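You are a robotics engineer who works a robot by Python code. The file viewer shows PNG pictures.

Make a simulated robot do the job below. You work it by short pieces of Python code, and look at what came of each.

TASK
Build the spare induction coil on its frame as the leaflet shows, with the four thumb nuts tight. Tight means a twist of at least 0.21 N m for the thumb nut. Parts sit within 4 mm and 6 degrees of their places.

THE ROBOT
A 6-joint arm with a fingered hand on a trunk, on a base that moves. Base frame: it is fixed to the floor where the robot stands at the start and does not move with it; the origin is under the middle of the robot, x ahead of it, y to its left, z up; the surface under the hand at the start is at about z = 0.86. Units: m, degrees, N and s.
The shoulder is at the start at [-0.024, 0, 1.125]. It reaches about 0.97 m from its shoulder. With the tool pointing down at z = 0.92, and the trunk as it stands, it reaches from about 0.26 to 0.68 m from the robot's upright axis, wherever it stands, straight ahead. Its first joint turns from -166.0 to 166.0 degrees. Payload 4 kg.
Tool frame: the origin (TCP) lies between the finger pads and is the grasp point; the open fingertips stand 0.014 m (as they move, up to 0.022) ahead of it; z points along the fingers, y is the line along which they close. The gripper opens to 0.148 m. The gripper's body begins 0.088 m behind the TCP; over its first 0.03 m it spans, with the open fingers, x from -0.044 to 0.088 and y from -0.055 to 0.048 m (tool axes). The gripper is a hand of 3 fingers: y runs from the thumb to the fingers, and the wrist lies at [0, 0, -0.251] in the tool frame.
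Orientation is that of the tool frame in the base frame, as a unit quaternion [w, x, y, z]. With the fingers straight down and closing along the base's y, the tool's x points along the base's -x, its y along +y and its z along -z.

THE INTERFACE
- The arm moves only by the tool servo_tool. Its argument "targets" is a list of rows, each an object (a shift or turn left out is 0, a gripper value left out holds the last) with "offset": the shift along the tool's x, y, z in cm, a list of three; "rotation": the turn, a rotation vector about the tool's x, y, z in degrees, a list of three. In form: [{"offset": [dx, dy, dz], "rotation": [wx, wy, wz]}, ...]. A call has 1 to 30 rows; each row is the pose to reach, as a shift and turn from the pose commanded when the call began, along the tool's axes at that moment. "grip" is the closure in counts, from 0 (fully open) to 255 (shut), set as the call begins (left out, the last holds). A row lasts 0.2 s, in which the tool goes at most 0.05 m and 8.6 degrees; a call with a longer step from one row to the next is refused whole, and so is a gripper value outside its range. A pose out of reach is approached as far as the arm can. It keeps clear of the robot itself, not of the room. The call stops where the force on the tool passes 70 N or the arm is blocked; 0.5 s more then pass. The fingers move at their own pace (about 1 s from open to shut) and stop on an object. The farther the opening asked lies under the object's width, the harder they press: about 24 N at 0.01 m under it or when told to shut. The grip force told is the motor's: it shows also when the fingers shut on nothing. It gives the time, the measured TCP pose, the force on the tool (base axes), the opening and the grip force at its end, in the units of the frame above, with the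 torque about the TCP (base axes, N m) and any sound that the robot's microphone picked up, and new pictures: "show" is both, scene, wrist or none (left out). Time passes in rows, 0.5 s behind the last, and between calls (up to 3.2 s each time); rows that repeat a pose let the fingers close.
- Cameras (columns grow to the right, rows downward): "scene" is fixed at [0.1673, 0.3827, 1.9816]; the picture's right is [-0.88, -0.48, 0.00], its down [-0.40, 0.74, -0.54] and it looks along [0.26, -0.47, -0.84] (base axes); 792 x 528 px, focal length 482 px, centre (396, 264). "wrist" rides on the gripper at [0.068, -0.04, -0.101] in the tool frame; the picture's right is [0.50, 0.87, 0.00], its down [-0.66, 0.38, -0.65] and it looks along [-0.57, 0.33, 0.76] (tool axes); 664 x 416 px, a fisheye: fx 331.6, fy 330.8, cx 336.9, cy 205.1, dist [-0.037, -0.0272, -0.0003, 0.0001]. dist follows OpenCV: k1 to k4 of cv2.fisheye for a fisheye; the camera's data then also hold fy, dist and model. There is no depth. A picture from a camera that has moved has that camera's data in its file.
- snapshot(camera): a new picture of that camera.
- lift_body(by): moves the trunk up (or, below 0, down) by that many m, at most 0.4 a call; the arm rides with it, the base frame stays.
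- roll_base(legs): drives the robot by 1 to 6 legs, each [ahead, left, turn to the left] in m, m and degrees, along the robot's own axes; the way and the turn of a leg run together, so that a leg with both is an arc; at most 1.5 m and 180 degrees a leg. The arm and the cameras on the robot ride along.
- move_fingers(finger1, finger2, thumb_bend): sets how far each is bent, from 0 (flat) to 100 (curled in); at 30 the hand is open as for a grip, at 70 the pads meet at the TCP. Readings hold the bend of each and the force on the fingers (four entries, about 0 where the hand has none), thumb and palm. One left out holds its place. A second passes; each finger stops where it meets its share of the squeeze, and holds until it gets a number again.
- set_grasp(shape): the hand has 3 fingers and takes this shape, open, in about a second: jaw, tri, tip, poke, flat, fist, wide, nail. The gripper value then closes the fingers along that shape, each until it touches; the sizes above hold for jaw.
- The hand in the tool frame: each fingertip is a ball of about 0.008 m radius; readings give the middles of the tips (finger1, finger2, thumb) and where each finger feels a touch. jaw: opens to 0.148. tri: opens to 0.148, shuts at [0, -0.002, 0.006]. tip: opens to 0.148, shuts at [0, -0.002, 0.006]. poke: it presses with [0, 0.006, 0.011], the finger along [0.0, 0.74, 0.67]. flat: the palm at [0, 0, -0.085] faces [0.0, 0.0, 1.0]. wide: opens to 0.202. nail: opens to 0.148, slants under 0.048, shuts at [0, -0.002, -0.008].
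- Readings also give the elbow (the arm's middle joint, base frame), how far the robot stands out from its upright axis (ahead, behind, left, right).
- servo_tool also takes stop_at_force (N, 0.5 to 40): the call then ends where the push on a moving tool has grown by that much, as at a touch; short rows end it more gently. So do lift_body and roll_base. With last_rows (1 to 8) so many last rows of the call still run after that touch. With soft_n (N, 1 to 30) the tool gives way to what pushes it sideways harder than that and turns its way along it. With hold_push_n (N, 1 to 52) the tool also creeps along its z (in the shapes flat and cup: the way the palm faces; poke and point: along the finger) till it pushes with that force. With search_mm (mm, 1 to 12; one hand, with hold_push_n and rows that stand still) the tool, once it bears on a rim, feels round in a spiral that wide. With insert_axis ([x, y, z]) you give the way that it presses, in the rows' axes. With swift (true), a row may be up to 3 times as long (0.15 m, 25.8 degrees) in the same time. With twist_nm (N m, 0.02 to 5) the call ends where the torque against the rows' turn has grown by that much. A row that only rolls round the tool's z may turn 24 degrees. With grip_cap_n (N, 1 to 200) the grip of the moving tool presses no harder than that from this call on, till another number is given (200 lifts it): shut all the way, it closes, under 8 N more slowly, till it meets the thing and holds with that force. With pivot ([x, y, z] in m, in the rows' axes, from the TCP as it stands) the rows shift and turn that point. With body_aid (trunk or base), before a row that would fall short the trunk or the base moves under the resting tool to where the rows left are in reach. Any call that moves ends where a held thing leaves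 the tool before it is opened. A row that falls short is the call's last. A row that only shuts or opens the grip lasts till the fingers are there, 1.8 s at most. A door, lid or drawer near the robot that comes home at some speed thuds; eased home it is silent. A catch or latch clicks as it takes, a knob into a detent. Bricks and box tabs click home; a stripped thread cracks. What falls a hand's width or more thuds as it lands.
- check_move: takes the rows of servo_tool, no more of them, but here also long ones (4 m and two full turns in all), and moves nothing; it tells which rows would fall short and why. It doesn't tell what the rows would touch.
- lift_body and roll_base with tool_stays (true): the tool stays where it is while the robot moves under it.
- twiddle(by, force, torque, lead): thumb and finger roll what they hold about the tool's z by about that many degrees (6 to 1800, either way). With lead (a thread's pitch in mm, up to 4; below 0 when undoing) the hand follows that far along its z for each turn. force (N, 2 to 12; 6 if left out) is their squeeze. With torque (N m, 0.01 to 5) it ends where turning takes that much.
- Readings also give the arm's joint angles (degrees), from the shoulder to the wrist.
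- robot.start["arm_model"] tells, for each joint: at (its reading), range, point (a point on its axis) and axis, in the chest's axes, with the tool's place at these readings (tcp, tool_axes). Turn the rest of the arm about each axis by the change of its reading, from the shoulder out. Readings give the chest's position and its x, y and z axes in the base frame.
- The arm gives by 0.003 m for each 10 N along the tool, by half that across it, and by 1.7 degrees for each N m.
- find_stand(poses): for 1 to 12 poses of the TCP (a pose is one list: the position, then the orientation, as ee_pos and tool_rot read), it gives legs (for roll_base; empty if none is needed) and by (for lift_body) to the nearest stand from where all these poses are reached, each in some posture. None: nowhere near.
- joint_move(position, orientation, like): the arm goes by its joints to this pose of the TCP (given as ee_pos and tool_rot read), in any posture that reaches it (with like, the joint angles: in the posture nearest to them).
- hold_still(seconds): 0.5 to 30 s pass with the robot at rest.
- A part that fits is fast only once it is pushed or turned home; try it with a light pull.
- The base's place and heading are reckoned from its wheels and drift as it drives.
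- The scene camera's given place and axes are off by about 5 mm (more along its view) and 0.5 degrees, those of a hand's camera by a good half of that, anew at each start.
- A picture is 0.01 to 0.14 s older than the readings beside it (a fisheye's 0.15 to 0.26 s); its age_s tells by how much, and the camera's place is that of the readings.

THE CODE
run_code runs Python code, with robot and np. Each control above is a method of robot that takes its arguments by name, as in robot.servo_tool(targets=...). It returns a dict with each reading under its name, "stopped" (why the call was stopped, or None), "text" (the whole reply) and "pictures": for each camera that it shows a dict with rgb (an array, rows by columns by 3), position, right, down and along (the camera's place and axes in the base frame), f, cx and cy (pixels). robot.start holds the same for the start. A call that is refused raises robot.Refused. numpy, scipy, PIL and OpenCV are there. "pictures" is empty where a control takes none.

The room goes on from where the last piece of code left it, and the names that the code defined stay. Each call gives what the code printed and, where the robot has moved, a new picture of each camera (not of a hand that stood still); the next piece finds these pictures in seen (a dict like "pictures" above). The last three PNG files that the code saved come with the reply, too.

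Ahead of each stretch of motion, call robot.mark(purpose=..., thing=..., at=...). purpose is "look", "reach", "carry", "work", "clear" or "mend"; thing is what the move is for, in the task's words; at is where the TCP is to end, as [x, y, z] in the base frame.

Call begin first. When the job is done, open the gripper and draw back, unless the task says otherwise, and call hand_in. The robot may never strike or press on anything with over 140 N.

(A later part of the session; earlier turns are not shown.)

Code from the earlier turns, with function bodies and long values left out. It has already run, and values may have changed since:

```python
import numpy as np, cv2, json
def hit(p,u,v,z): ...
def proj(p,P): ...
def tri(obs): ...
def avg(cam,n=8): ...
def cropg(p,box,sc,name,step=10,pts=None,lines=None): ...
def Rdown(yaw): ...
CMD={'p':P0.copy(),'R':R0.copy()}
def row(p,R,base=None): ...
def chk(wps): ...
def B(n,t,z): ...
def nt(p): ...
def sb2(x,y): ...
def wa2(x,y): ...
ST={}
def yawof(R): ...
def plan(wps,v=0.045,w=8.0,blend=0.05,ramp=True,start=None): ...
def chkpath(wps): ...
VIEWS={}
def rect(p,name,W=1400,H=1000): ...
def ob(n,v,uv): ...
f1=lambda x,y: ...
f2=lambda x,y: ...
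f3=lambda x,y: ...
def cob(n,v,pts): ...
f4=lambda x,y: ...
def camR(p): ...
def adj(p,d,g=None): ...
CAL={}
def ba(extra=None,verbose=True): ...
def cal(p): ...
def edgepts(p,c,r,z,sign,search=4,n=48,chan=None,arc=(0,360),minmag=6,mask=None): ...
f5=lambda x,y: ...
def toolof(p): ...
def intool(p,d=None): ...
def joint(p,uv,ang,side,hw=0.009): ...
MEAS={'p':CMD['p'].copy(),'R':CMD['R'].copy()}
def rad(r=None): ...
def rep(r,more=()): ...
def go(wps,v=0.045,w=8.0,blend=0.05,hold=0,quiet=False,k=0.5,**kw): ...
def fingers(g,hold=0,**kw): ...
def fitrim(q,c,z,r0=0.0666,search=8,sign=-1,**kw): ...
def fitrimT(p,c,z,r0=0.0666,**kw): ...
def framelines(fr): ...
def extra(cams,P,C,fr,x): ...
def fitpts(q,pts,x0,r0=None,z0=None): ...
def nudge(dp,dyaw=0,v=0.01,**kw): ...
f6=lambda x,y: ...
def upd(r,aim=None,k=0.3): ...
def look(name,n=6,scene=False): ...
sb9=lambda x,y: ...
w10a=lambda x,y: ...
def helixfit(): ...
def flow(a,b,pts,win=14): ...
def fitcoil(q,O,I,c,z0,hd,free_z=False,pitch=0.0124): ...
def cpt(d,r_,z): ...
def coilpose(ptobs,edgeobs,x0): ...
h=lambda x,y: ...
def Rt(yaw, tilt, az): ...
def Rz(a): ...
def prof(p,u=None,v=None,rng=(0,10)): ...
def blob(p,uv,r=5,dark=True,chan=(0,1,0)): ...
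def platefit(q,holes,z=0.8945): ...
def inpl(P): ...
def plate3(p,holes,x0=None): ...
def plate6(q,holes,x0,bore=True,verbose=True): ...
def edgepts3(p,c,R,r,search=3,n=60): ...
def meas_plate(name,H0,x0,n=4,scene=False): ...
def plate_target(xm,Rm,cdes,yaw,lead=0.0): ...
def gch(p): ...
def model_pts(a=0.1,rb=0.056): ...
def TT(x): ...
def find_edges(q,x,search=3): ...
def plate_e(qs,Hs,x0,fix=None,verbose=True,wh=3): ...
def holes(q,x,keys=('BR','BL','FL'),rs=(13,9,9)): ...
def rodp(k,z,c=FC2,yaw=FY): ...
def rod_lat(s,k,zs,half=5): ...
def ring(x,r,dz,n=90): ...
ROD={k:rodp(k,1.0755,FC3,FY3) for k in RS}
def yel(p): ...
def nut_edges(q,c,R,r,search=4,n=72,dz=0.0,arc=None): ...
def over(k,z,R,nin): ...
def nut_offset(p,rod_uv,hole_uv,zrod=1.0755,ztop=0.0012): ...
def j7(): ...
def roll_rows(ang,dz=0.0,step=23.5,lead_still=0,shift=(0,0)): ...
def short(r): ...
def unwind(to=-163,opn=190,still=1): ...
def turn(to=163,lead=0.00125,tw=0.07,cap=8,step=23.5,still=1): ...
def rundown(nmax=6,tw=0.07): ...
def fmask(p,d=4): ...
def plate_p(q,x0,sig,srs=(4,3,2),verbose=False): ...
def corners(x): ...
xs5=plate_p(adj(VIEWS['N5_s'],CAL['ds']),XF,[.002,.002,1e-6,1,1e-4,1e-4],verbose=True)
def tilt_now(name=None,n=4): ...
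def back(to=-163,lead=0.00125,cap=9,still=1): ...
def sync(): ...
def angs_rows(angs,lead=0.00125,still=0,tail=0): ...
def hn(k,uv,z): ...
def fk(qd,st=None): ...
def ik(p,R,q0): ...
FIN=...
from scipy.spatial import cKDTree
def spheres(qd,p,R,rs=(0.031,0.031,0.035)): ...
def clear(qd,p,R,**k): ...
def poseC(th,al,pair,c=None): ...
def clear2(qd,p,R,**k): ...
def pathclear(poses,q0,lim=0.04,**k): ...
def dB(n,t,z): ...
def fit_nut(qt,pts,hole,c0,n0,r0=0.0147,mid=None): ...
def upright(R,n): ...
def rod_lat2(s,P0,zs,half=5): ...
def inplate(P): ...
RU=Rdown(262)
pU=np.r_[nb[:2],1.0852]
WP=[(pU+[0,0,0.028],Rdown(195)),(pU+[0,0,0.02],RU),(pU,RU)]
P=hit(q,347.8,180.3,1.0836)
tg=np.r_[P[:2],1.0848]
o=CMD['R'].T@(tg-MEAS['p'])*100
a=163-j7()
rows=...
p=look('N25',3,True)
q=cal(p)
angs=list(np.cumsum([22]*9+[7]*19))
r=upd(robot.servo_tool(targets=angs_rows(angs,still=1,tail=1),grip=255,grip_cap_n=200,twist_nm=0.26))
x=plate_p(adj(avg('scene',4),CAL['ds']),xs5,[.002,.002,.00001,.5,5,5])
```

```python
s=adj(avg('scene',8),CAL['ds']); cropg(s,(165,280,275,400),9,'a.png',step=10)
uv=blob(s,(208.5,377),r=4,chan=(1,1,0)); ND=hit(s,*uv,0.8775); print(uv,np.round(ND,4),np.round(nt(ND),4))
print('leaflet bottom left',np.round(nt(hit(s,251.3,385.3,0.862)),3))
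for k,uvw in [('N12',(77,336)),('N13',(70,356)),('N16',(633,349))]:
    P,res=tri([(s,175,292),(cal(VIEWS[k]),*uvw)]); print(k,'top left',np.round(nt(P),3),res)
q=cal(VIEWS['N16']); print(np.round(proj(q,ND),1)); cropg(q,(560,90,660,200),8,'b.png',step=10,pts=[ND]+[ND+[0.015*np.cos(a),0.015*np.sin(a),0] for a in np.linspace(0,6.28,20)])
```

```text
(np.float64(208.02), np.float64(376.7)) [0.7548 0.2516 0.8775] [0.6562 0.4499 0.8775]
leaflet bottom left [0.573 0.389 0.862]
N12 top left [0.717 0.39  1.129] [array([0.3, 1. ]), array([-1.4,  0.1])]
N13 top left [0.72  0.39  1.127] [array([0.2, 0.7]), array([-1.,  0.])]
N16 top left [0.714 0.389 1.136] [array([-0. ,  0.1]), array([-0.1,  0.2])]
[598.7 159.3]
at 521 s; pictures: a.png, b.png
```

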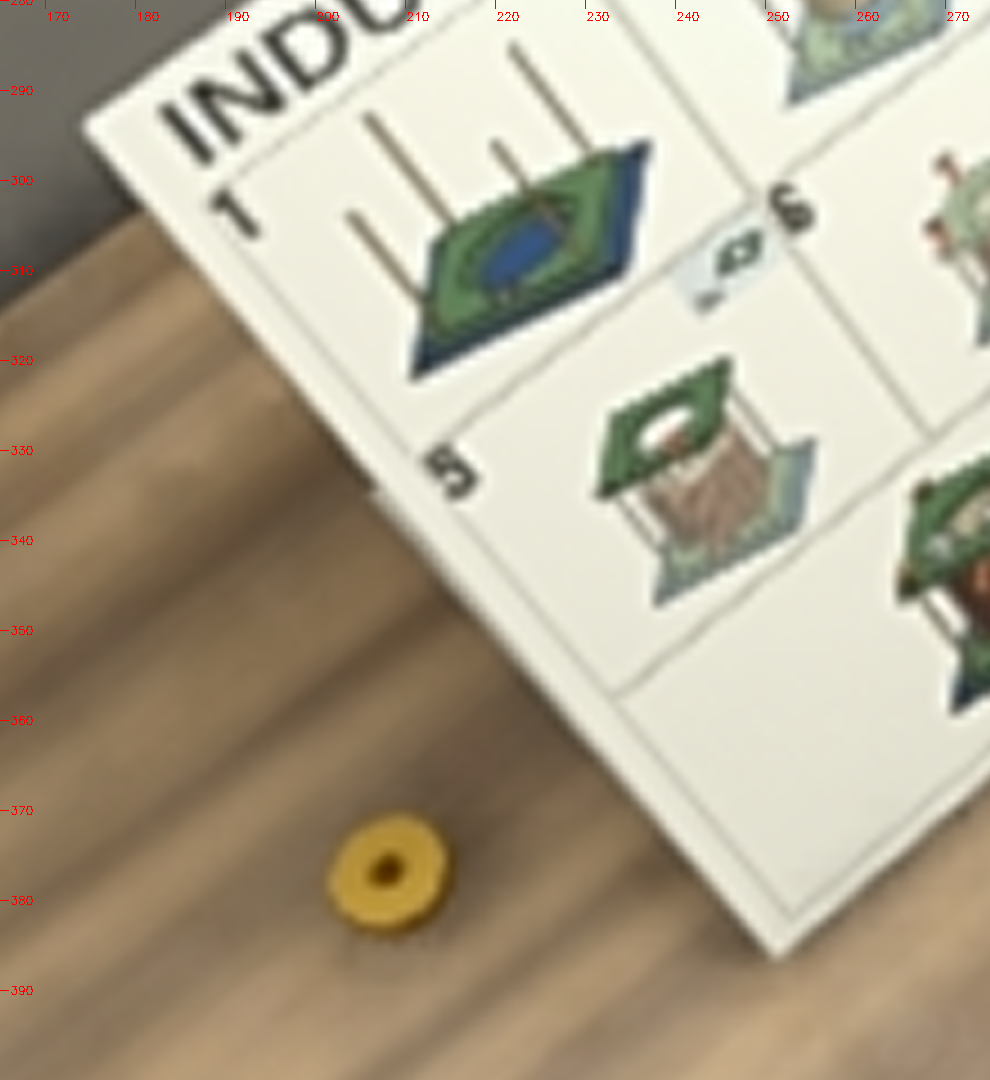

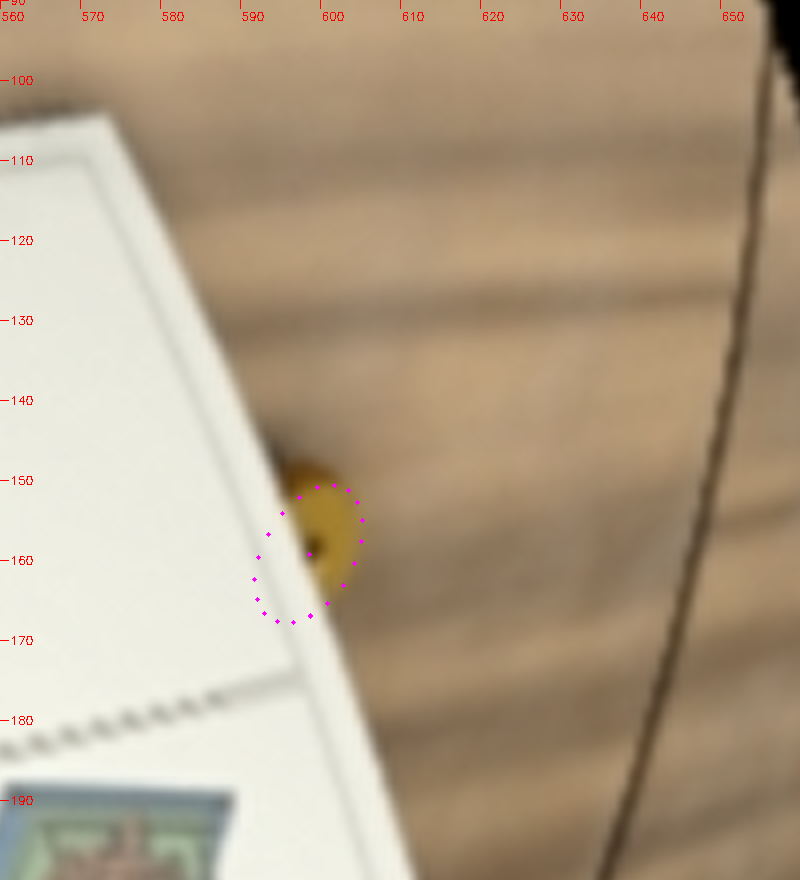

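```python
LP=np.array([B(0.570+0.147*u,t,0.86+0.272*u) for u in np.linspace(0,1,32) for t in np.arange(-0.032,0.393,0.00999)]+[B(0.570+0.147*u,0.392,0.86+0.272*u) for u in np.linspace(0,1,60)])
FOOT=np.array([B(n,t,0.865) for n in np.arange(0.57,0.771,0.01) for t in np.arange(-0.028,0.393,0.01)])
KD=cKDTree(np.vstack([LP,FIN,FOOT]))
robot.mark(purpose='clear',thing='thumb nut',at=[0.43,-0.16,1.14])
r=fingers(175)
y0=yawof(CMD['R']); print(y0)
r=go([(CMD['p']+[0,0,0.035],CMD['R']),(np.array([0.435,-0.14,1.14]),Rdown(y0+45))],v=0.03,w=8.4,blend=0.02,k=1)
leg=dB(-0.012,0.35,0)[:2]; print(leg,ST['robot x, y, heading'])
robot.mark(purpose='reach',thing='thumb nut',at=[0.754,0.2516,0.879])
XB0=list(ST['robot x, y, heading'])
r=upd(robot.roll_base(legs=[[float(leg[0]),float(leg[1]),0]])); rep(r); print(r['robot x, y, heading'])
p=look('N26',4,True)
```

```text
t=522.4 stop: None read [0.4364, -0.1702, 1.0789] cam [ 0.4369 -0.1698  1.08  ] yaw 298.62 z [ 0.0035  0.0008 -1.    ] F [1.2, 0.0, 0.7] T [-0.01, 0.01, 0.0] w 0.0487 ff 0.0 fingers [0.0, 0.0, 0.0, 0.0, 0.1, 0.0] rad [0.0318 0.0314 0.0311] q [-10.1, 6.0, 0.0, 108.3, -1.5, 58.0, 162.3]
   mean force : [0.38, -0.31, -0.02]
299.06843470556595
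t=524.5 stop: None read [0.4347, -0.1397, 1.1413] cam [ 0.4348 -0.1399  1.1409] yaw 343.70 z [ 0.0056 -0.0012 -1.    ] F [-0.9, 0.3, -0.3] T [-0.02, -0.02, -0.02] w 0.0487 ff 0.0 fingers [0.1, 0.0, 0.1, 0.0, 0.1, 0.1] rad [0.0318 0.0314 0.0311] q [-14.7, 3.3, 0.0, 101.5, -2.3, 67.6, 121.8]
[0.08493793 0.33974924] [0.0261, -0.2401, -0.1]
t=528.1 stop: None read [0.516, 0.1877, 1.1401] cam [0.5163 0.1884 1.1409] yaw 343.33 z [ 0.0072 -0.0011 -1.    ] F [0.3, -0.4, -0.3] T [0.03, -0.03, -0.02] w 0.0487 ff 0.0 fingers [0.1, 0.0, 0.1, 0.0, 0.1, 0.1] rad [0.0318 0.0314 0.0311] q [-14.7, 3.3, 0.0, 101.4, -2.3, 67.7, 121.9]
[0.1072, 0.0852, -0.4]
at 528 s; pictures: scene, wrist
```

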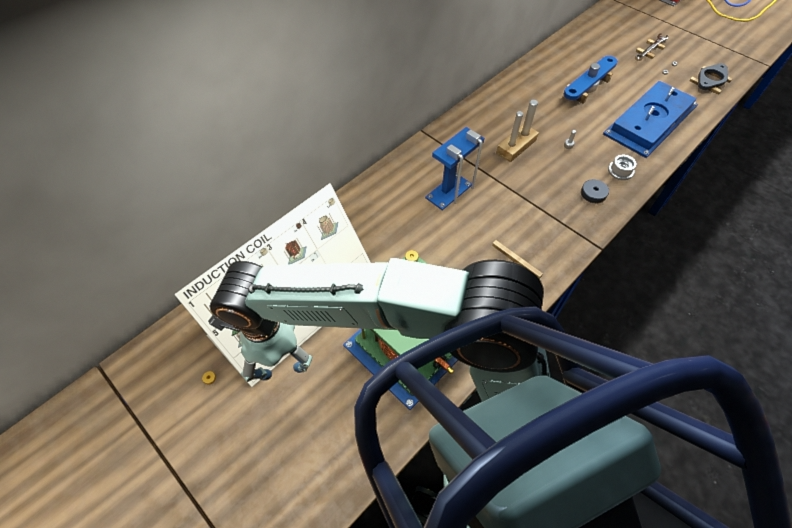

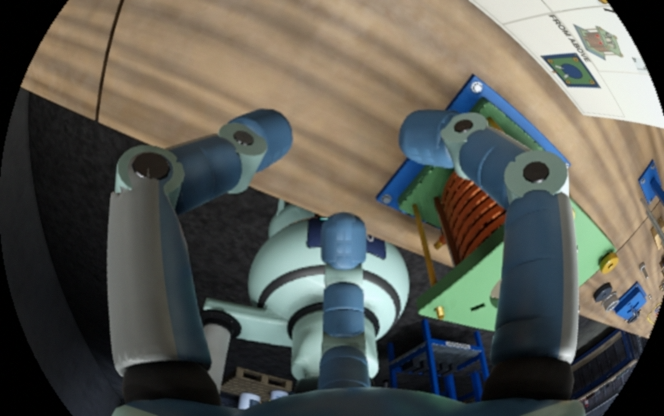

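```python
print({k:np.round(v,4) for k,v in CAL['P'].items()})
q=cal(VIEWS['N26'])
for uv in [(477,87),(387.5,199)]:
    b=blob(q,uv,r=7,dark=False,chan=(1,0,0)); print(b,np.round(hit(q,*b,0.872),4))
q12=cal(VIEWS['N12']); b=blob(q12,(313,63),r=9,dark=False,chan=(1,0,0)); print('N12 BL screw',np.round(hit(q12,*b,0.872),4))
q3=cal(VIEWS['N3']); b=blob(q3,(488,117),r=7,dark=False,chan=(1,0,0)); print('N3 FL screw',np.round(hit(q3,*b,0.872),4))
ND=np.array([0.7542,0.2516,0.8775]); RD=Rt(104,3,-106)
pD=ND+[0,0,0.0015]
WPD=[(B(0.53,0.44,1.09),Rdown(40)),(B(0.625,0.49,0.98),RD),(pD+dB(-0.002,0.012,0.028),RD)]
ps=plan(WPD,v=0.035,w=8.4); qs=pathclear(ps,ST['joint angles'],lim=0.05); print(np.round(qs[::3]).astype(int)); print(chkpath(ps+[(pD,RD)]))
qd,e=ik(pD,RD,qs[-1]); print(e,{k:v for k,v in clear2(qd,pD,RD).items() if v<0.05})
```

```text
{'rodFR_bot': array([ 0.2774, -0.1228,  0.8908]), 'rodFR_top': array([ 0.2774, -0.1228,  1.0752]), 'rodFL_bot': array([0.3215, 0.0358, 0.8908]), 'rodFL_top': array([0.3215, 0.0358, 1.0752]), 'rodBL_bot': array([ 0.48  , -0.0083,  0.8908]), 'rodBL_top': array([ 0.48  , -0.0083,  1.0752]), 'rodBR_bot': array([ 0.436 , -0.1668,  0.8908]), 'rodBR_top': array([ 0.436 , -0.1668,  1.0752]), 'screwFR': array([ 0.2482, -0.1479,  0.8718]), 'screwFL': array([0.3093, 0.0728, 0.8718]), 'screwBR': array([ 0.4486, -0.2035,  0.872 ]), 'pegR': array([ 0.2865, -0.0534,  0.9046]), 'pegL': array([ 0.2938, -0.0289,  0.9049]), 'plateBL': array([ 0.3584, -0.2968,  0.8941]), 'plateBR': array([ 0.3148, -0.4546,  0.8938]), 'plateFL': array([ 0.2003, -0.2528,  0.8941]), 'nutA': array([ 0.3144, -0.5232,  0.876 ]), 'nutB': array([ 0.6601, -0.4794,  0.875 ]), 'screwBL': array([0.51  , 0.0169, 0.8715]), 'plateFR': array([ 0.1565, -0.4104,  0.8944]), 'nutC': array([ 0.8019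, -0.1918,  0.8846]), 'nutD': array([0.753 , 0.2517, 0.8774])}
(np.float64(476.94), np.float64(86.58)) [0.5084 0.0096 0.872 ]
(np.float64(382.93), np.float64(205.1)) [0.2943 0.0666 0.872 ]
N12 BL screw [0.5114 0.0157 0.872 ]
N3 FL screw [0.3089 0.0745 0.872 ]
{('leaf', 'neck'): (0.049, 17), ('leaf', 'palm'): (0.021, 17), ('leaf', 'fing'): (0.03, 17), ('bench', 'fing'): (0.043, 17)} 18
[[-15   5   0 100  -2  67 118]
 [-18  15   0  90  -3  68  96]
 [-20  25   0  78  -3  70  73]
 [-20  35   0  67  -3  72  48]
 [-20  45   0  54  -4  75  23]
 [-18  56   0  43  -5  76   5]]
every row is in reach
2.993036213292725e-14 {('leaf', 'fore'): 0.042, ('leaf', 'wrist'): 0.033, ('leaf', 'neck'): 0.033, ('leaf', 'palm'): 0.011, ('leaf', 'fing'): 0.015, ('bench', 'fing'): 0.015}
at 528 s; pictures: scene, wrist
```

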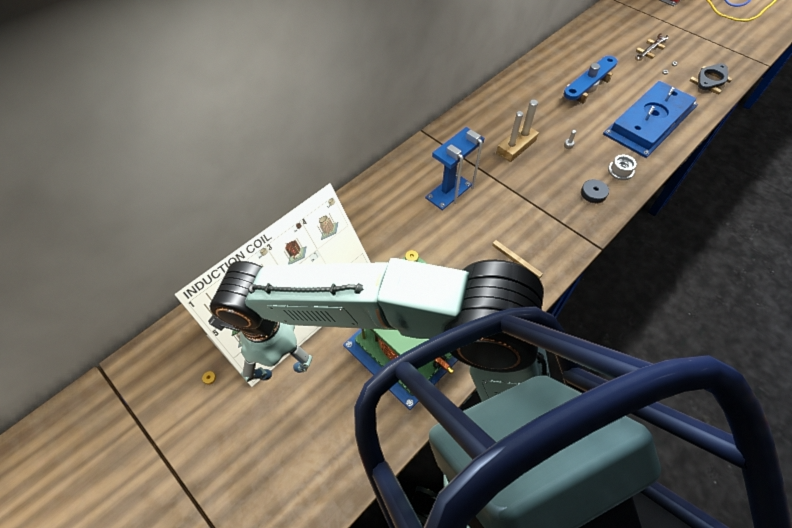

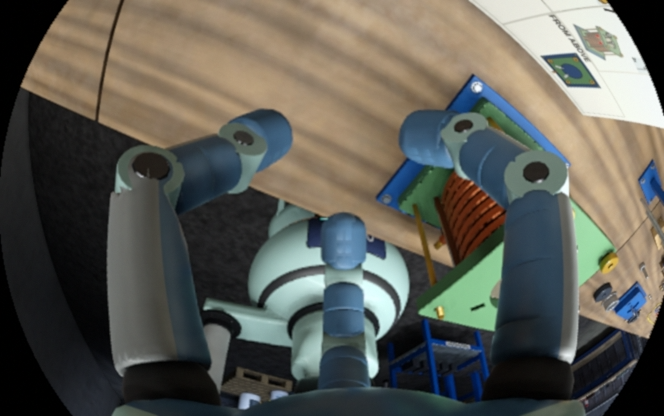

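```python
r=go(WPD,v=0.035,w=8.4,hold=2,k=1)
p=look('N27',4,True); q=cal(p)
u=proj(q,ND); cropg(q,(u[0]-55,u[1]-55,u[0]+55,u[1]+55),8,'a.png',step=10,pts=[ND+[0.015*np.cos(a),0.015*np.sin(a),0] for a in np.linspace(0,6.28,40)]+[ND])
```

```text
t=532.1 stop: None read [0.7551, 0.263, 0.9081] cam [0.756  0.2632 0.908 ] yaw 103.91 z [-0.0164 -0.0504 -0.9986] F [1.1, 0.3, 0.7] T [0.01, 0.0, 0.0] w 0.0487 ff 0.1 fingers [0.0, 0.1, 0.0, 0.0, 0.1, 0.0] rad [0.0318 0.0314 0.0311] q [-15.9, 60.1, 0.0, 41.6, -4.8, 72.7, 3.2]
   mean force : [0.24, 0.02, -0.37]
at 532 s; pictures: scene, wrist, a.png
```

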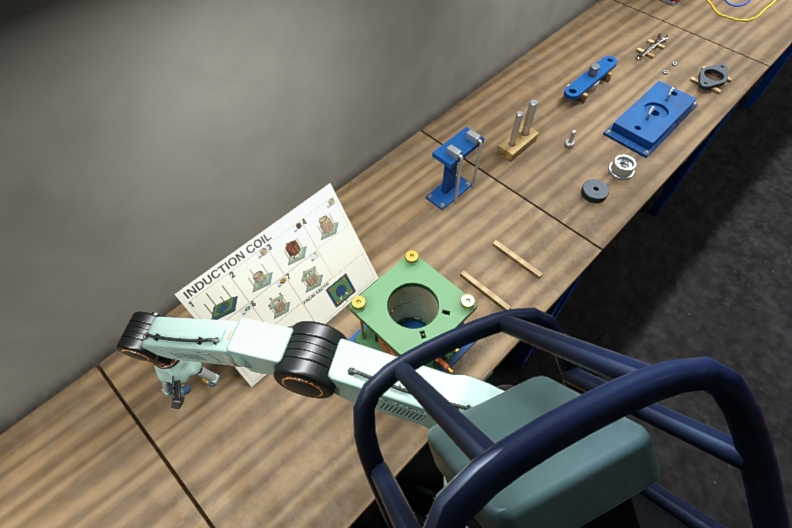

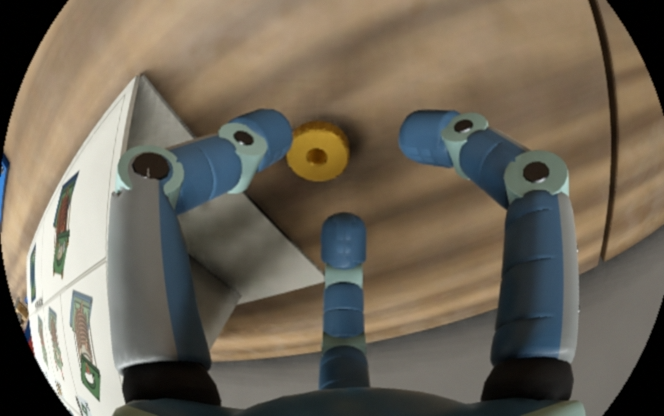

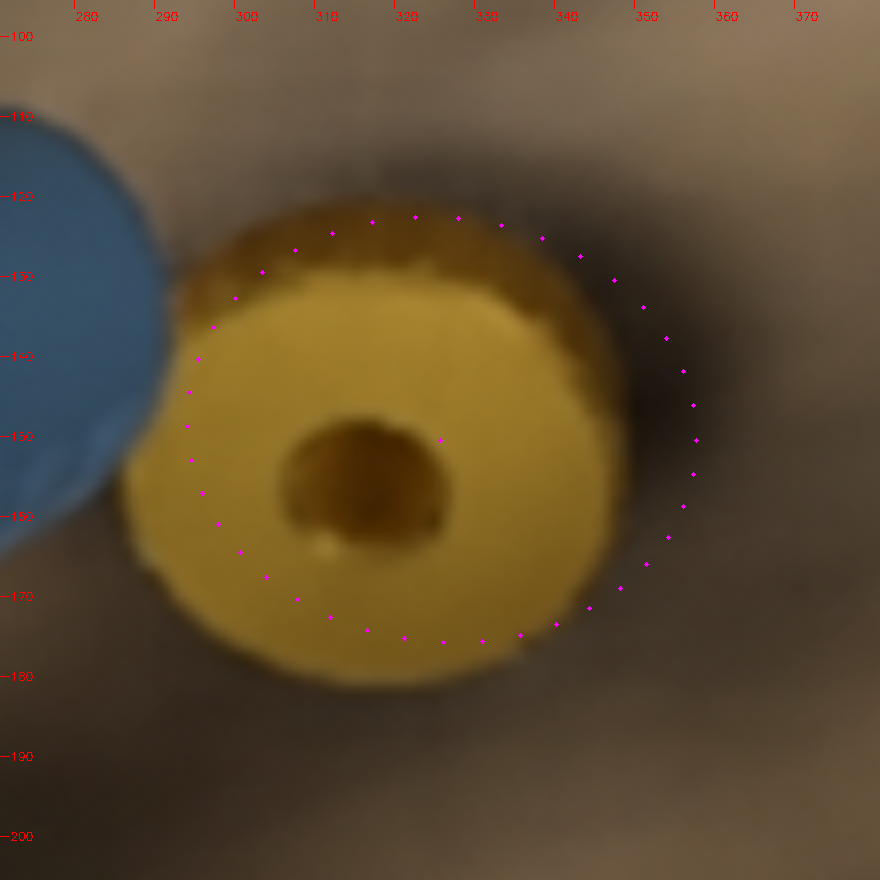

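```python
ND2=hit(q,316.5,156.5,0.8775); print(np.round(ND2,4))
pD=ND2-[0,0,0.0045]-RD@np.array([0,0,0.006])
r=go([(pD+dB(0,0.002,0.014),RD),(pD,RD)],v=0.009,blend=0.008,k=1,stop_at_force=5)
if not r['stopped']:
    r=fingers(255,hold=1); print(r['fingertips'])
    if all(t is not None for t in r['touch']):
        legB=dB(-0.005,-0.315,0)[:2]
        pc=np.r_[ROD['FL'][:2]-legB+[-0.002,-0.006],1.14]
        WP=[(CMD['p']+dB(-0.006,0.02,0.045),RD),(B(0.57,0.49,1.02),Rdown(135)),(B(0.42,0.47,1.11),Rdown(215)),(pc,Rdown(290))]
        ps=plan(WP,v=0.04,w=8.4); qs=pathclear(ps,ST['joint angles'],lim=0.04,rs=(.02,.02,.02)); c=chkpath(ps); print(c,np.round(qs[-1]))
        if c.startswith('every'):
            robot.mark(purpose='carry',thing='thumb nut',at=[0.32,0.035,1.085])
            r=go(WP,v=0.04,w=8.4,k=1)
```

```text
[0.7535 0.2459 0.8775]
t=534.0 stop: None read [0.7513, 0.2469, 0.8784] cam [0.7515 0.2472 0.8779] yaw 103.91 z [-0.0164 -0.0501 -0.9986] F [0.2, 0.3, 0.7] T [0.01, -0.01, -0.01] w 0.0487 ff 0.1 fingers [0.0, 0.0, 0.0, 0.0, 0.1, 0.0] rad [0.0318 0.0314 0.0311] q [-14.6, 60.2, 0.0, 46.4, -4.9, 67.7, 2.3]
t=535.5 stop: None read [0.7512, 0.2469, 0.8782] cam [0.7514 0.2471 0.8777] yaw 103.91 z [-0.0164 -0.05   -0.9986] F [0.3, 0.4, 0.2] T [0.0, 0.02, 0.01] w 0.0232 ff 17.1 fingers [16.2, 15.4, 0.0, 0.0, 15.9, 0.1] rad [0.0193 0.0192 0.0188] q [-14.6, 60.2, 0.0, 46.4, -4.9, 67.7, 2.3]
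   mean force : [-0.01, 0.02, 0.28]
   touch : [[0.013, 0.0068, 0.0067], [-0.0121, 0.0066, 0.0058], [0.0011, -0.0136, 0.0051]]
[[0.0164, 0.0102, 0.0057], [-0.0169, 0.0092, 0.0064], [-0.0001, -0.0188, 0.0056]]
{('leaf', 'palm'): (0.013, 0), ('leaf', 'fing'): (0.024, 0), ('bench', 'fing'): (0.033, 0)} 25
would fall short: row 24, 25 (row 24: joint 6 at its end (1 is at the shoulder); short by 0.002 m and 32.0 degrees; another posture of the arm reaches the last pose; with body_aid the robot looks for a place from which the rows are in reach) [ -41.   -0.    0.  108.   -5.   67. -158.]
at 536 s; pictures: scene, wrist
```

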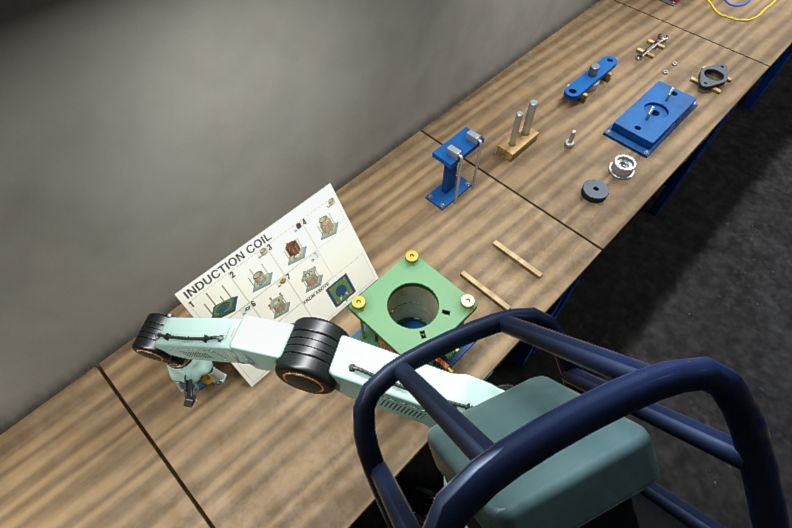

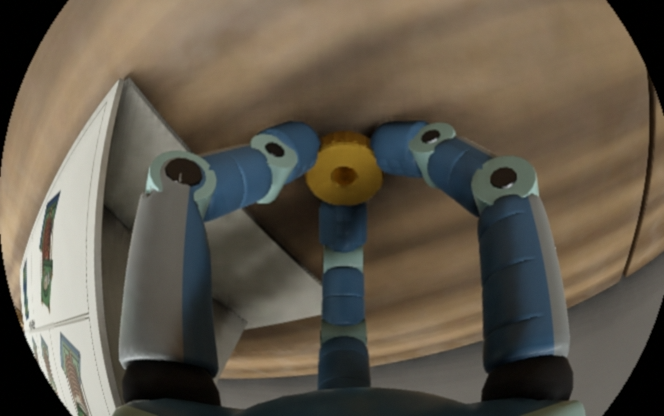

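```python
WP[-1]=(pc,Rdown(281))
ps=plan(WP,v=0.04,w=8.4); c=chkpath(ps); print(c)
if c.startswith('every'):
    robot.mark(purpose='carry',thing='thumb nut',at=[0.32,0.035,1.085])
    r=go(WP,v=0.04,w=8.4,k=1)
    if not r['stopped']:
        r=upd(robot.roll_base(legs=[[float(legB[0])+0.002,float(legB[1]),0.3]])); rep(r); print(r['robot x, y, heading'])
        p=look('N28',4,True); q=cal(p)
        cropg(q,(260,40,430,220),6,'a.png',step=10,pts=[ROD['FL'],ROD['FL']-[0,0,0.0135]]+[p['tp']+p['tR']@np.array([0,0,0.0015])])
```

```text
every row is in reach
t=540.7 stop: None read [0.4085, 0.3283, 1.1395] cam [0.4085 0.329  1.1391] yaw 281.35 z [ 0.0036  0.0016 -1.    ] F [0.2, 0.2, -0.5] T [0.0, -0.03, 0.01] w 0.0238 ff 23.8 fingers [25.5, 20.5, 0.0, 0.1, 21.0, 0.1] rad [0.0209 0.0175 0.0179] q [-40.3, -0.9, 0.0, 108.9, -5.4, 66.0, -149.3]
   touch : [[0.0144, 0.0071, 0.0062], [-0.0115, 0.009, 0.0048], [0.0012, -0.0131, 0.005]]
t=544.0 stop: None read [0.3197, 0.0345, 1.1382] cam [0.3199 0.0341 1.1382] yaw 281.52 z [ 0.0024  0.0025 -1.    ] F [0.4, -0.2, -0.5] T [0.0, 0.04, -0.01] w 0.024 ff 24.6 fingers [26.1, 20.7, 0.0, 0.0, 20.2, 0.1] rad [0.0209 0.0182 0.0179] q [-40.2, -0.8, 0.0, 108.8, -5.3, 66.1, -149.3]
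   touch : [[0.0132, 0.0065, 0.0062], [-0.0112, 0.0084, 0.0058], [0.0012, -0.0138, 0.005]]
[0.0233, -0.2082, 0.3]
at 544 s; pictures: scene, wrist, a.png
```

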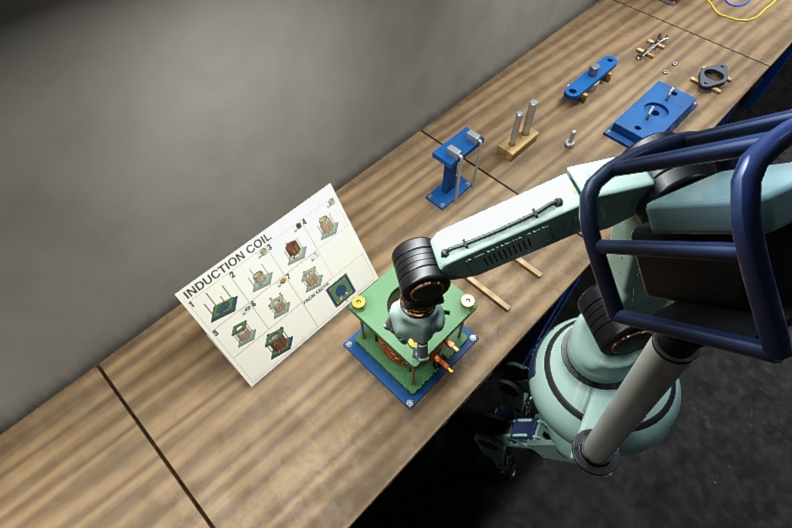

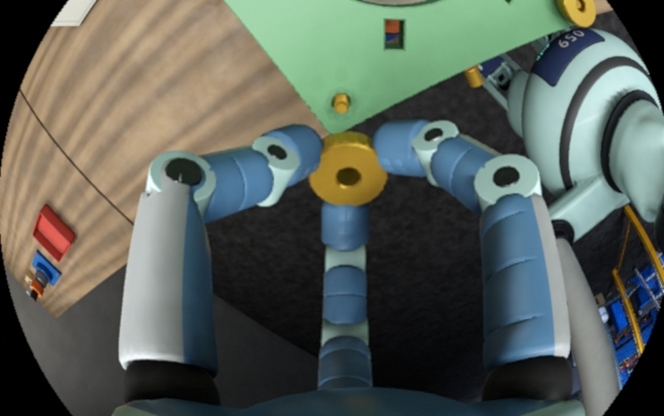

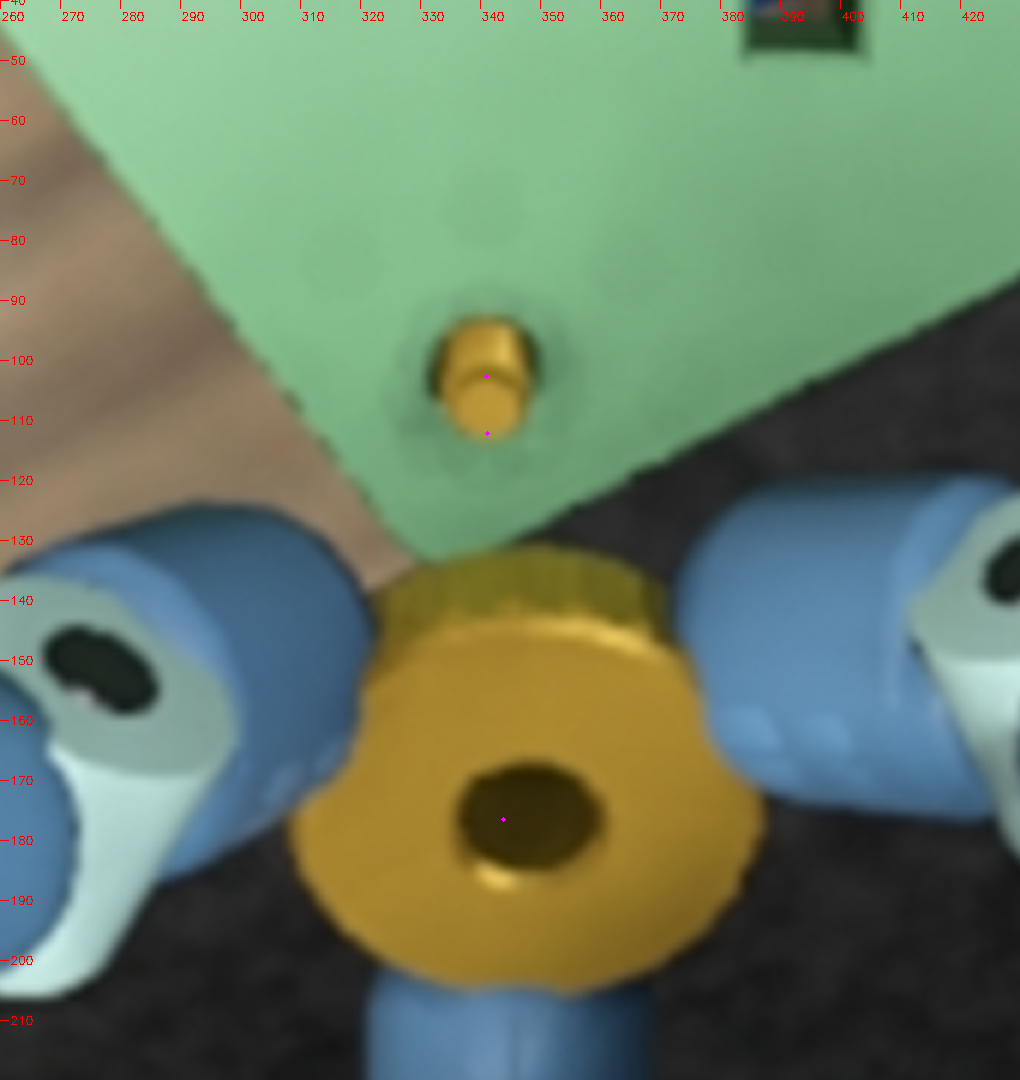

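```python
sync()
a,b,d=nut_offset(p,(341.2,108),(348.2,177)); print(np.round(a,4),np.round(b,4),np.round(d,4))
r=go([(np.r_[CMD['p'][:2]+d,1.118],Rdown(yawof(CMD['R'])+10))],v=0.008,hold=2,k=1)
p=look('N29',4); q=cal(p)
cropg(q,(280,60,410,220),7,'a.png',step=10,pts=[a,a-[0,0,0.0135]]+[p['tp']+p['tR']@np.array([0,0,0.0015])])
```

```text
[0.3214 0.0335 1.0755] [0.3187 0.033  1.137 ] [0.0027 0.0004]
t=545.4 stop: None read [0.3226, 0.0322, 1.1165] cam [0.3231 0.0328 1.1174] yaw 291.39 z [-0.      0.0014 -1.    ] F [1.1, -0.2, -1.3] T [-0.03, -0.03, 0.0] w 0.0241 ff 23.9 fingers [26.1, 20.7, 0.0, 0.0, 20.1, 0.0] rad [0.0209 0.0182 0.0179] q [-39.7, 0.7, 0.0, 110.6, -5.4, 62.9, -159.4]
   mean force : [-0.15, 0.02, -0.48]
   touch : [[0.0137, 0.0068, 0.0059], [-0.0103, 0.0091, 0.0055], [0.0, -0.0146, 0.0046]]
at 545 s; pictures: scene, wrist, a.png
```

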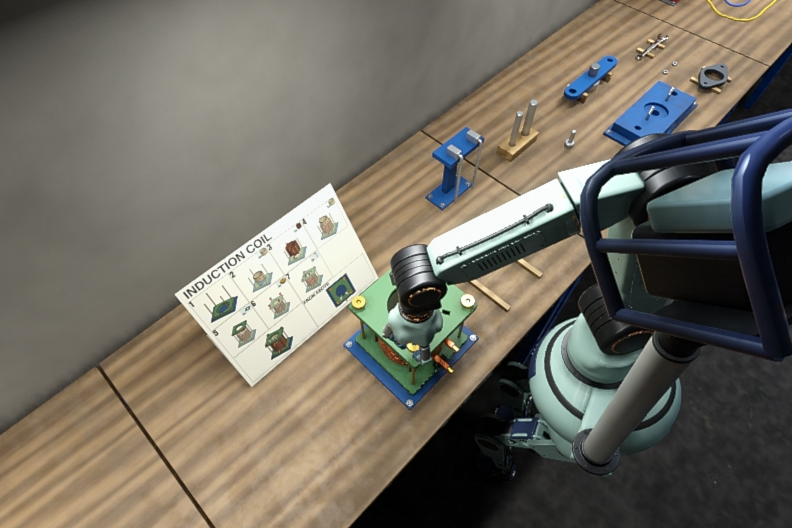

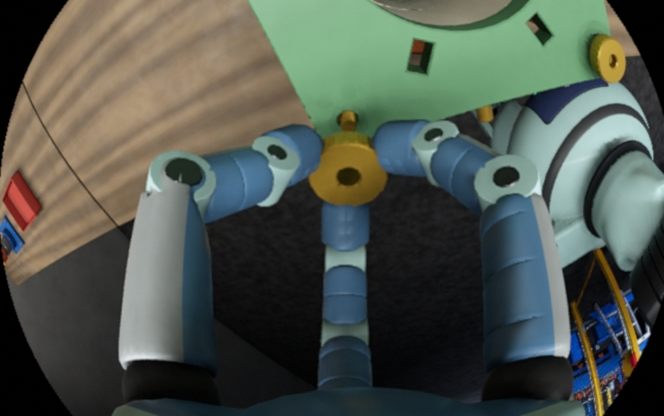

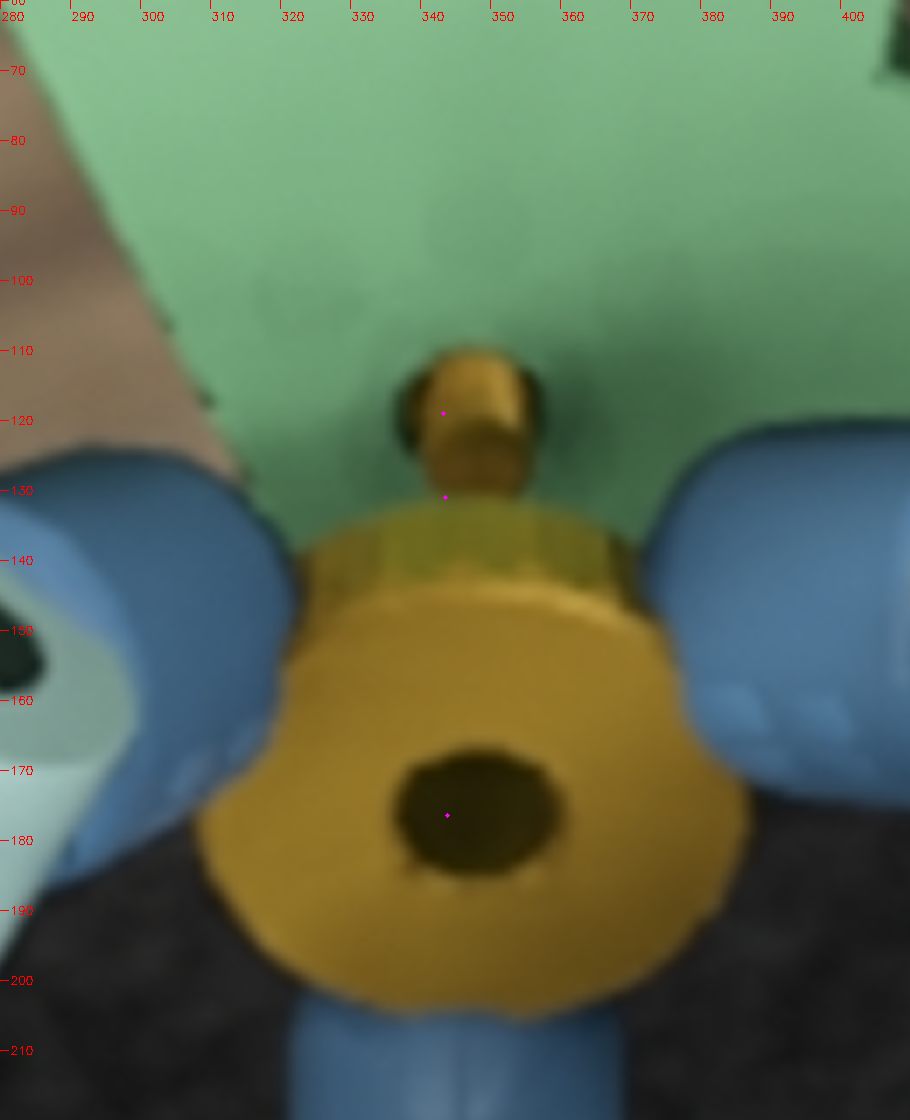

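```python
a,b,d=nut_offset(p,(348.4,128.3),(348.3,177)); print(np.round(a,4),np.round(b,4),np.round(d,4))
t2=np.r_[CMD['p'][:2]+d,CMD['p'][2]]
r=go([(np.r_[t2[:2],1.102],CMD['R']),(np.r_[t2[:2],1.082],CMD['R'])],v=0.004,k=0,stop_at_force=3,blend=0.004)
if r['stopped'] and MEAS['p'][2]<1.0875:
    robot.mark(purpose='work',thing='thumb nut',at=[*np.round(t2[:2],4).tolist(),1.080])
    r=turn(still=0)
    if not r['stopped']: r=rundown(3)
p=look('N30',3,True); q=cal(p)
cropg(q,(280,100,410,220),7,'a.png',step=10,pts=[p['tp']+p['tR']@np.array([0,0,0.0015])])
```

```text
[0.3212 0.0307 1.0755] [0.322  0.0314 1.1162] [-0.0008 -0.0008]
t=547.7 stop: None read [0.3198, 0.0329, 1.0837] cam [0.3206 0.033  1.0833] yaw 291.37 z [ 0.0004  0.0021 -1.    ] F [-1.3, 2.5, 0.3] T [0.09, -0.02, -0.01] w 0.0238 ff 24.5 fingers [25.5, 22.2, 0.0, 0.0, 20.3, 0.0] rad [0.0196 0.0184 0.0179] q [-39.4, 2.6, 0.0, 114.4, -5.6, 57.2, -159.1]
   touch : [[0.0132, 0.0081, 0.0042], [-0.0112, 0.0085, 0.0057], [0.0015, -0.013, 0.0047]]
at 548 s; pictures: scene, wrist, a.png
```

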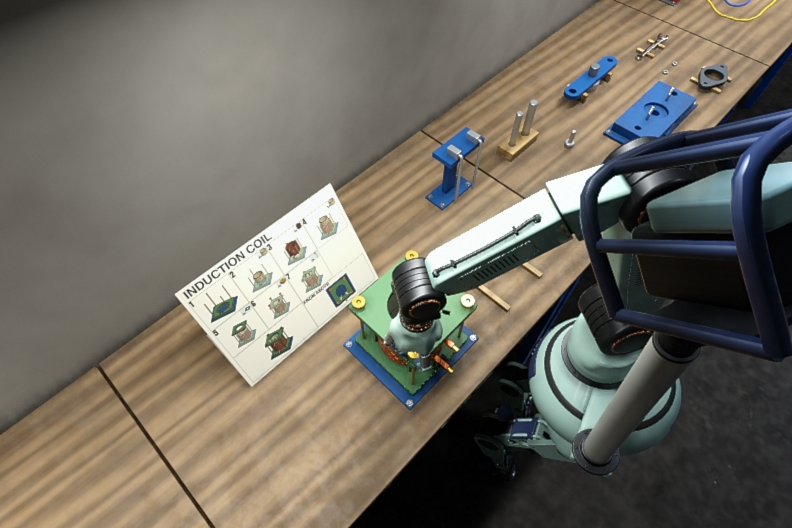

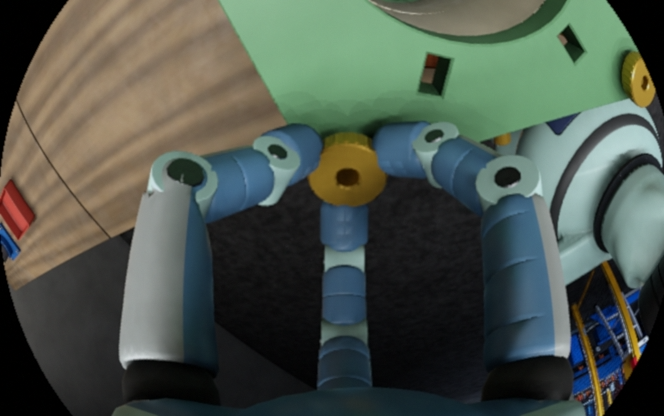

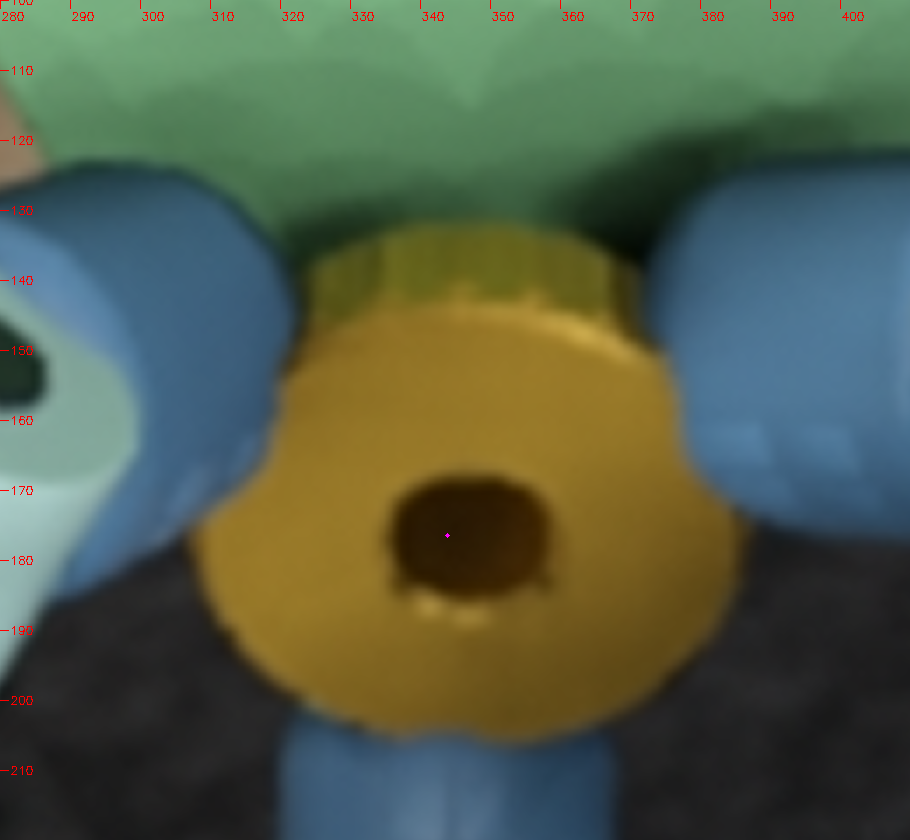

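```python
P=hit(q,347.3,177.5,1.0833); sh=p['tR'].T@(P-p['tp']); print(np.round(P,4),np.round(sh,4))
robot.mark(purpose='work',thing='thumb nut',at=[*np.round(P[:2],4).tolist(),1.080])
a=163-j7()
r=upd(robot.servo_tool(targets=roll_rows(a,0.00125*a/360+0.0002,shift=sh[:2]),grip=255,grip_cap_n=8,twist_nm=0.08)); short(r)
p=look('N31',3); q=cal(p)
cropg(q,(280,100,410,220),7,'a.png',step=10,pts=[p['tp']+p['tR']@np.array([0,0,0.0015])])
```

```text
[0.3202 0.0316 1.0833] [ 0.0012  0.0008 -0.    ]
t=550.8  [0.3202 0.0324 1.0824] J7 162.6 F [-2.0, 3.3, 2.3] T [0.06, 0.02, 0.04] fing [8.3 7.8 7.3] touch z [0.0049, 0.0057, 0.0065]  []
at 551 s; pictures: scene, wrist, a.png
```

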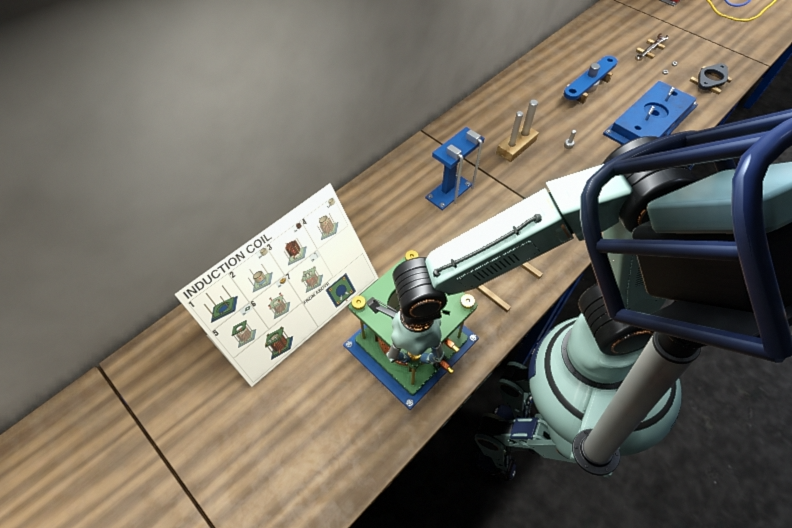

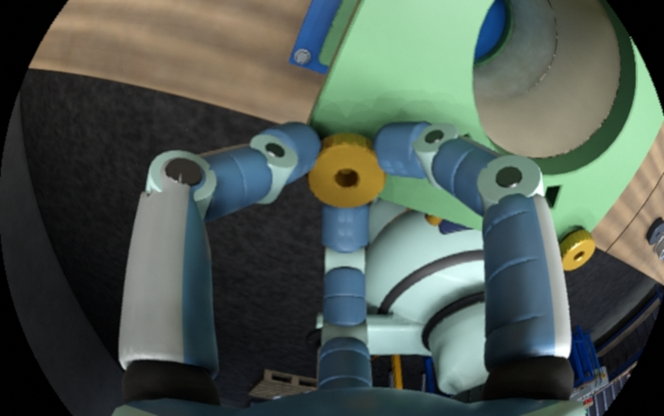

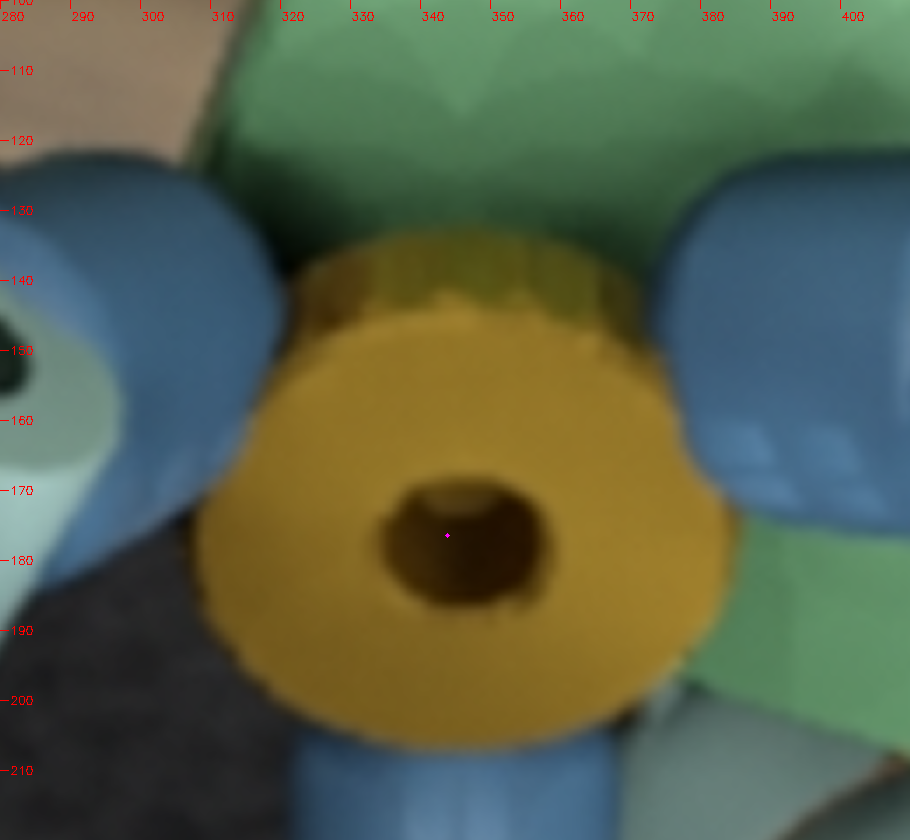

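```python
def unwind(to=-163,opn=190,still=1):
    F=np.array(ST['ft_force']); sh=MEAS['R'].T@np.clip(F*[0.0002,0.0002,0.00025],-0.001,0.001)
    r=upd(robot.servo_tool(targets=roll_rows(to-j7(),dz=sh[2],lead_still=still,shift=sh[:2]),grip=opn)); short(r); return r
r=rundown(3)
if not r['stopped']:
    r=unwind(to=-168)
    angs=list(np.cumsum([22]*8+[7.8]*20))
    r=upd(robot.servo_tool(targets=angs_rows(angs,still=1,tail=1),grip=255,grip_cap_n=200,twist_nm=0.3)); short(r)
p=look('N32',3,True); q=cal(p)
cropg(q,(280,100,410,220),7,'a.png',step=10,pts=[p['tp']+p['tR']@np.array([0,0,0.0015])])
```

```text
t=555.7  [0.3214 0.0326 1.0822] J7 -163.1 F [-0.3, 0.7, -0.5] T [0.0, -0.01, 0.0] fing [0.1 0.  0. ] touch z []  []
t=560.0  [0.3204 0.0319 1.0812] J7 163.1 F [-1.9, -1.1, -0.6] T [-0.02, 0.0, 0.04] fing [7.2 8.  6.5] touch z [0.0065, 0.0058, 0.0051]  []
t=564.1  [0.3194 0.0318 1.0807] J7 -162.9 F [0.6, -0.7, 0.5] T [0.0, 0.02, 0.01] fing [0.1 0.1 0. ] touch z []  []
t=568.1  [0.3203 0.0317 1.0795] J7 163.4 F [-1.4, -0.7, -1.0] T [0.01, 0.04, 0.02] fing [7.9 8.6 6.3] touch z [0.0053, 0.0062, 0.0052]  []
t=572.2  [0.3207 0.0316 1.0793] J7 -163.3 F [-0.1, -0.8, 0.6] T [-0.03, 0.01, 0.02] fing [0.1 0.  0. ] touch z []  []
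t=576.4  [0.3215 0.0315 1.0781] J7 163.4 F [3.0, -0.5, 0.1] T [-0.01, -0.01, 0.05] fing [7.3 7.2 7.8] touch z [0.0058, 0.0052, 0.0051]  []
t=580.6  [0.3214 0.0313 1.078 ] J7 -168.6 F [-0.2, -0.1, 1.3] T [-0.01, 0.02, -0.03] fing [0.  0.  0.1] touch z []  []
t=588.3 stopped in row 20: the torque grew by the amount asked; the commanded  [0.3197 0.0304 1.0763] J7 86.4 F [-0.9, 0.1, -0.2] T [0.02, 0.02, 0.2] fing [24. 19. 21.] touch z [0.0044, 0.0041, 0.0044]  []
at 588 s; pictures: scene, wrist, a.png
```

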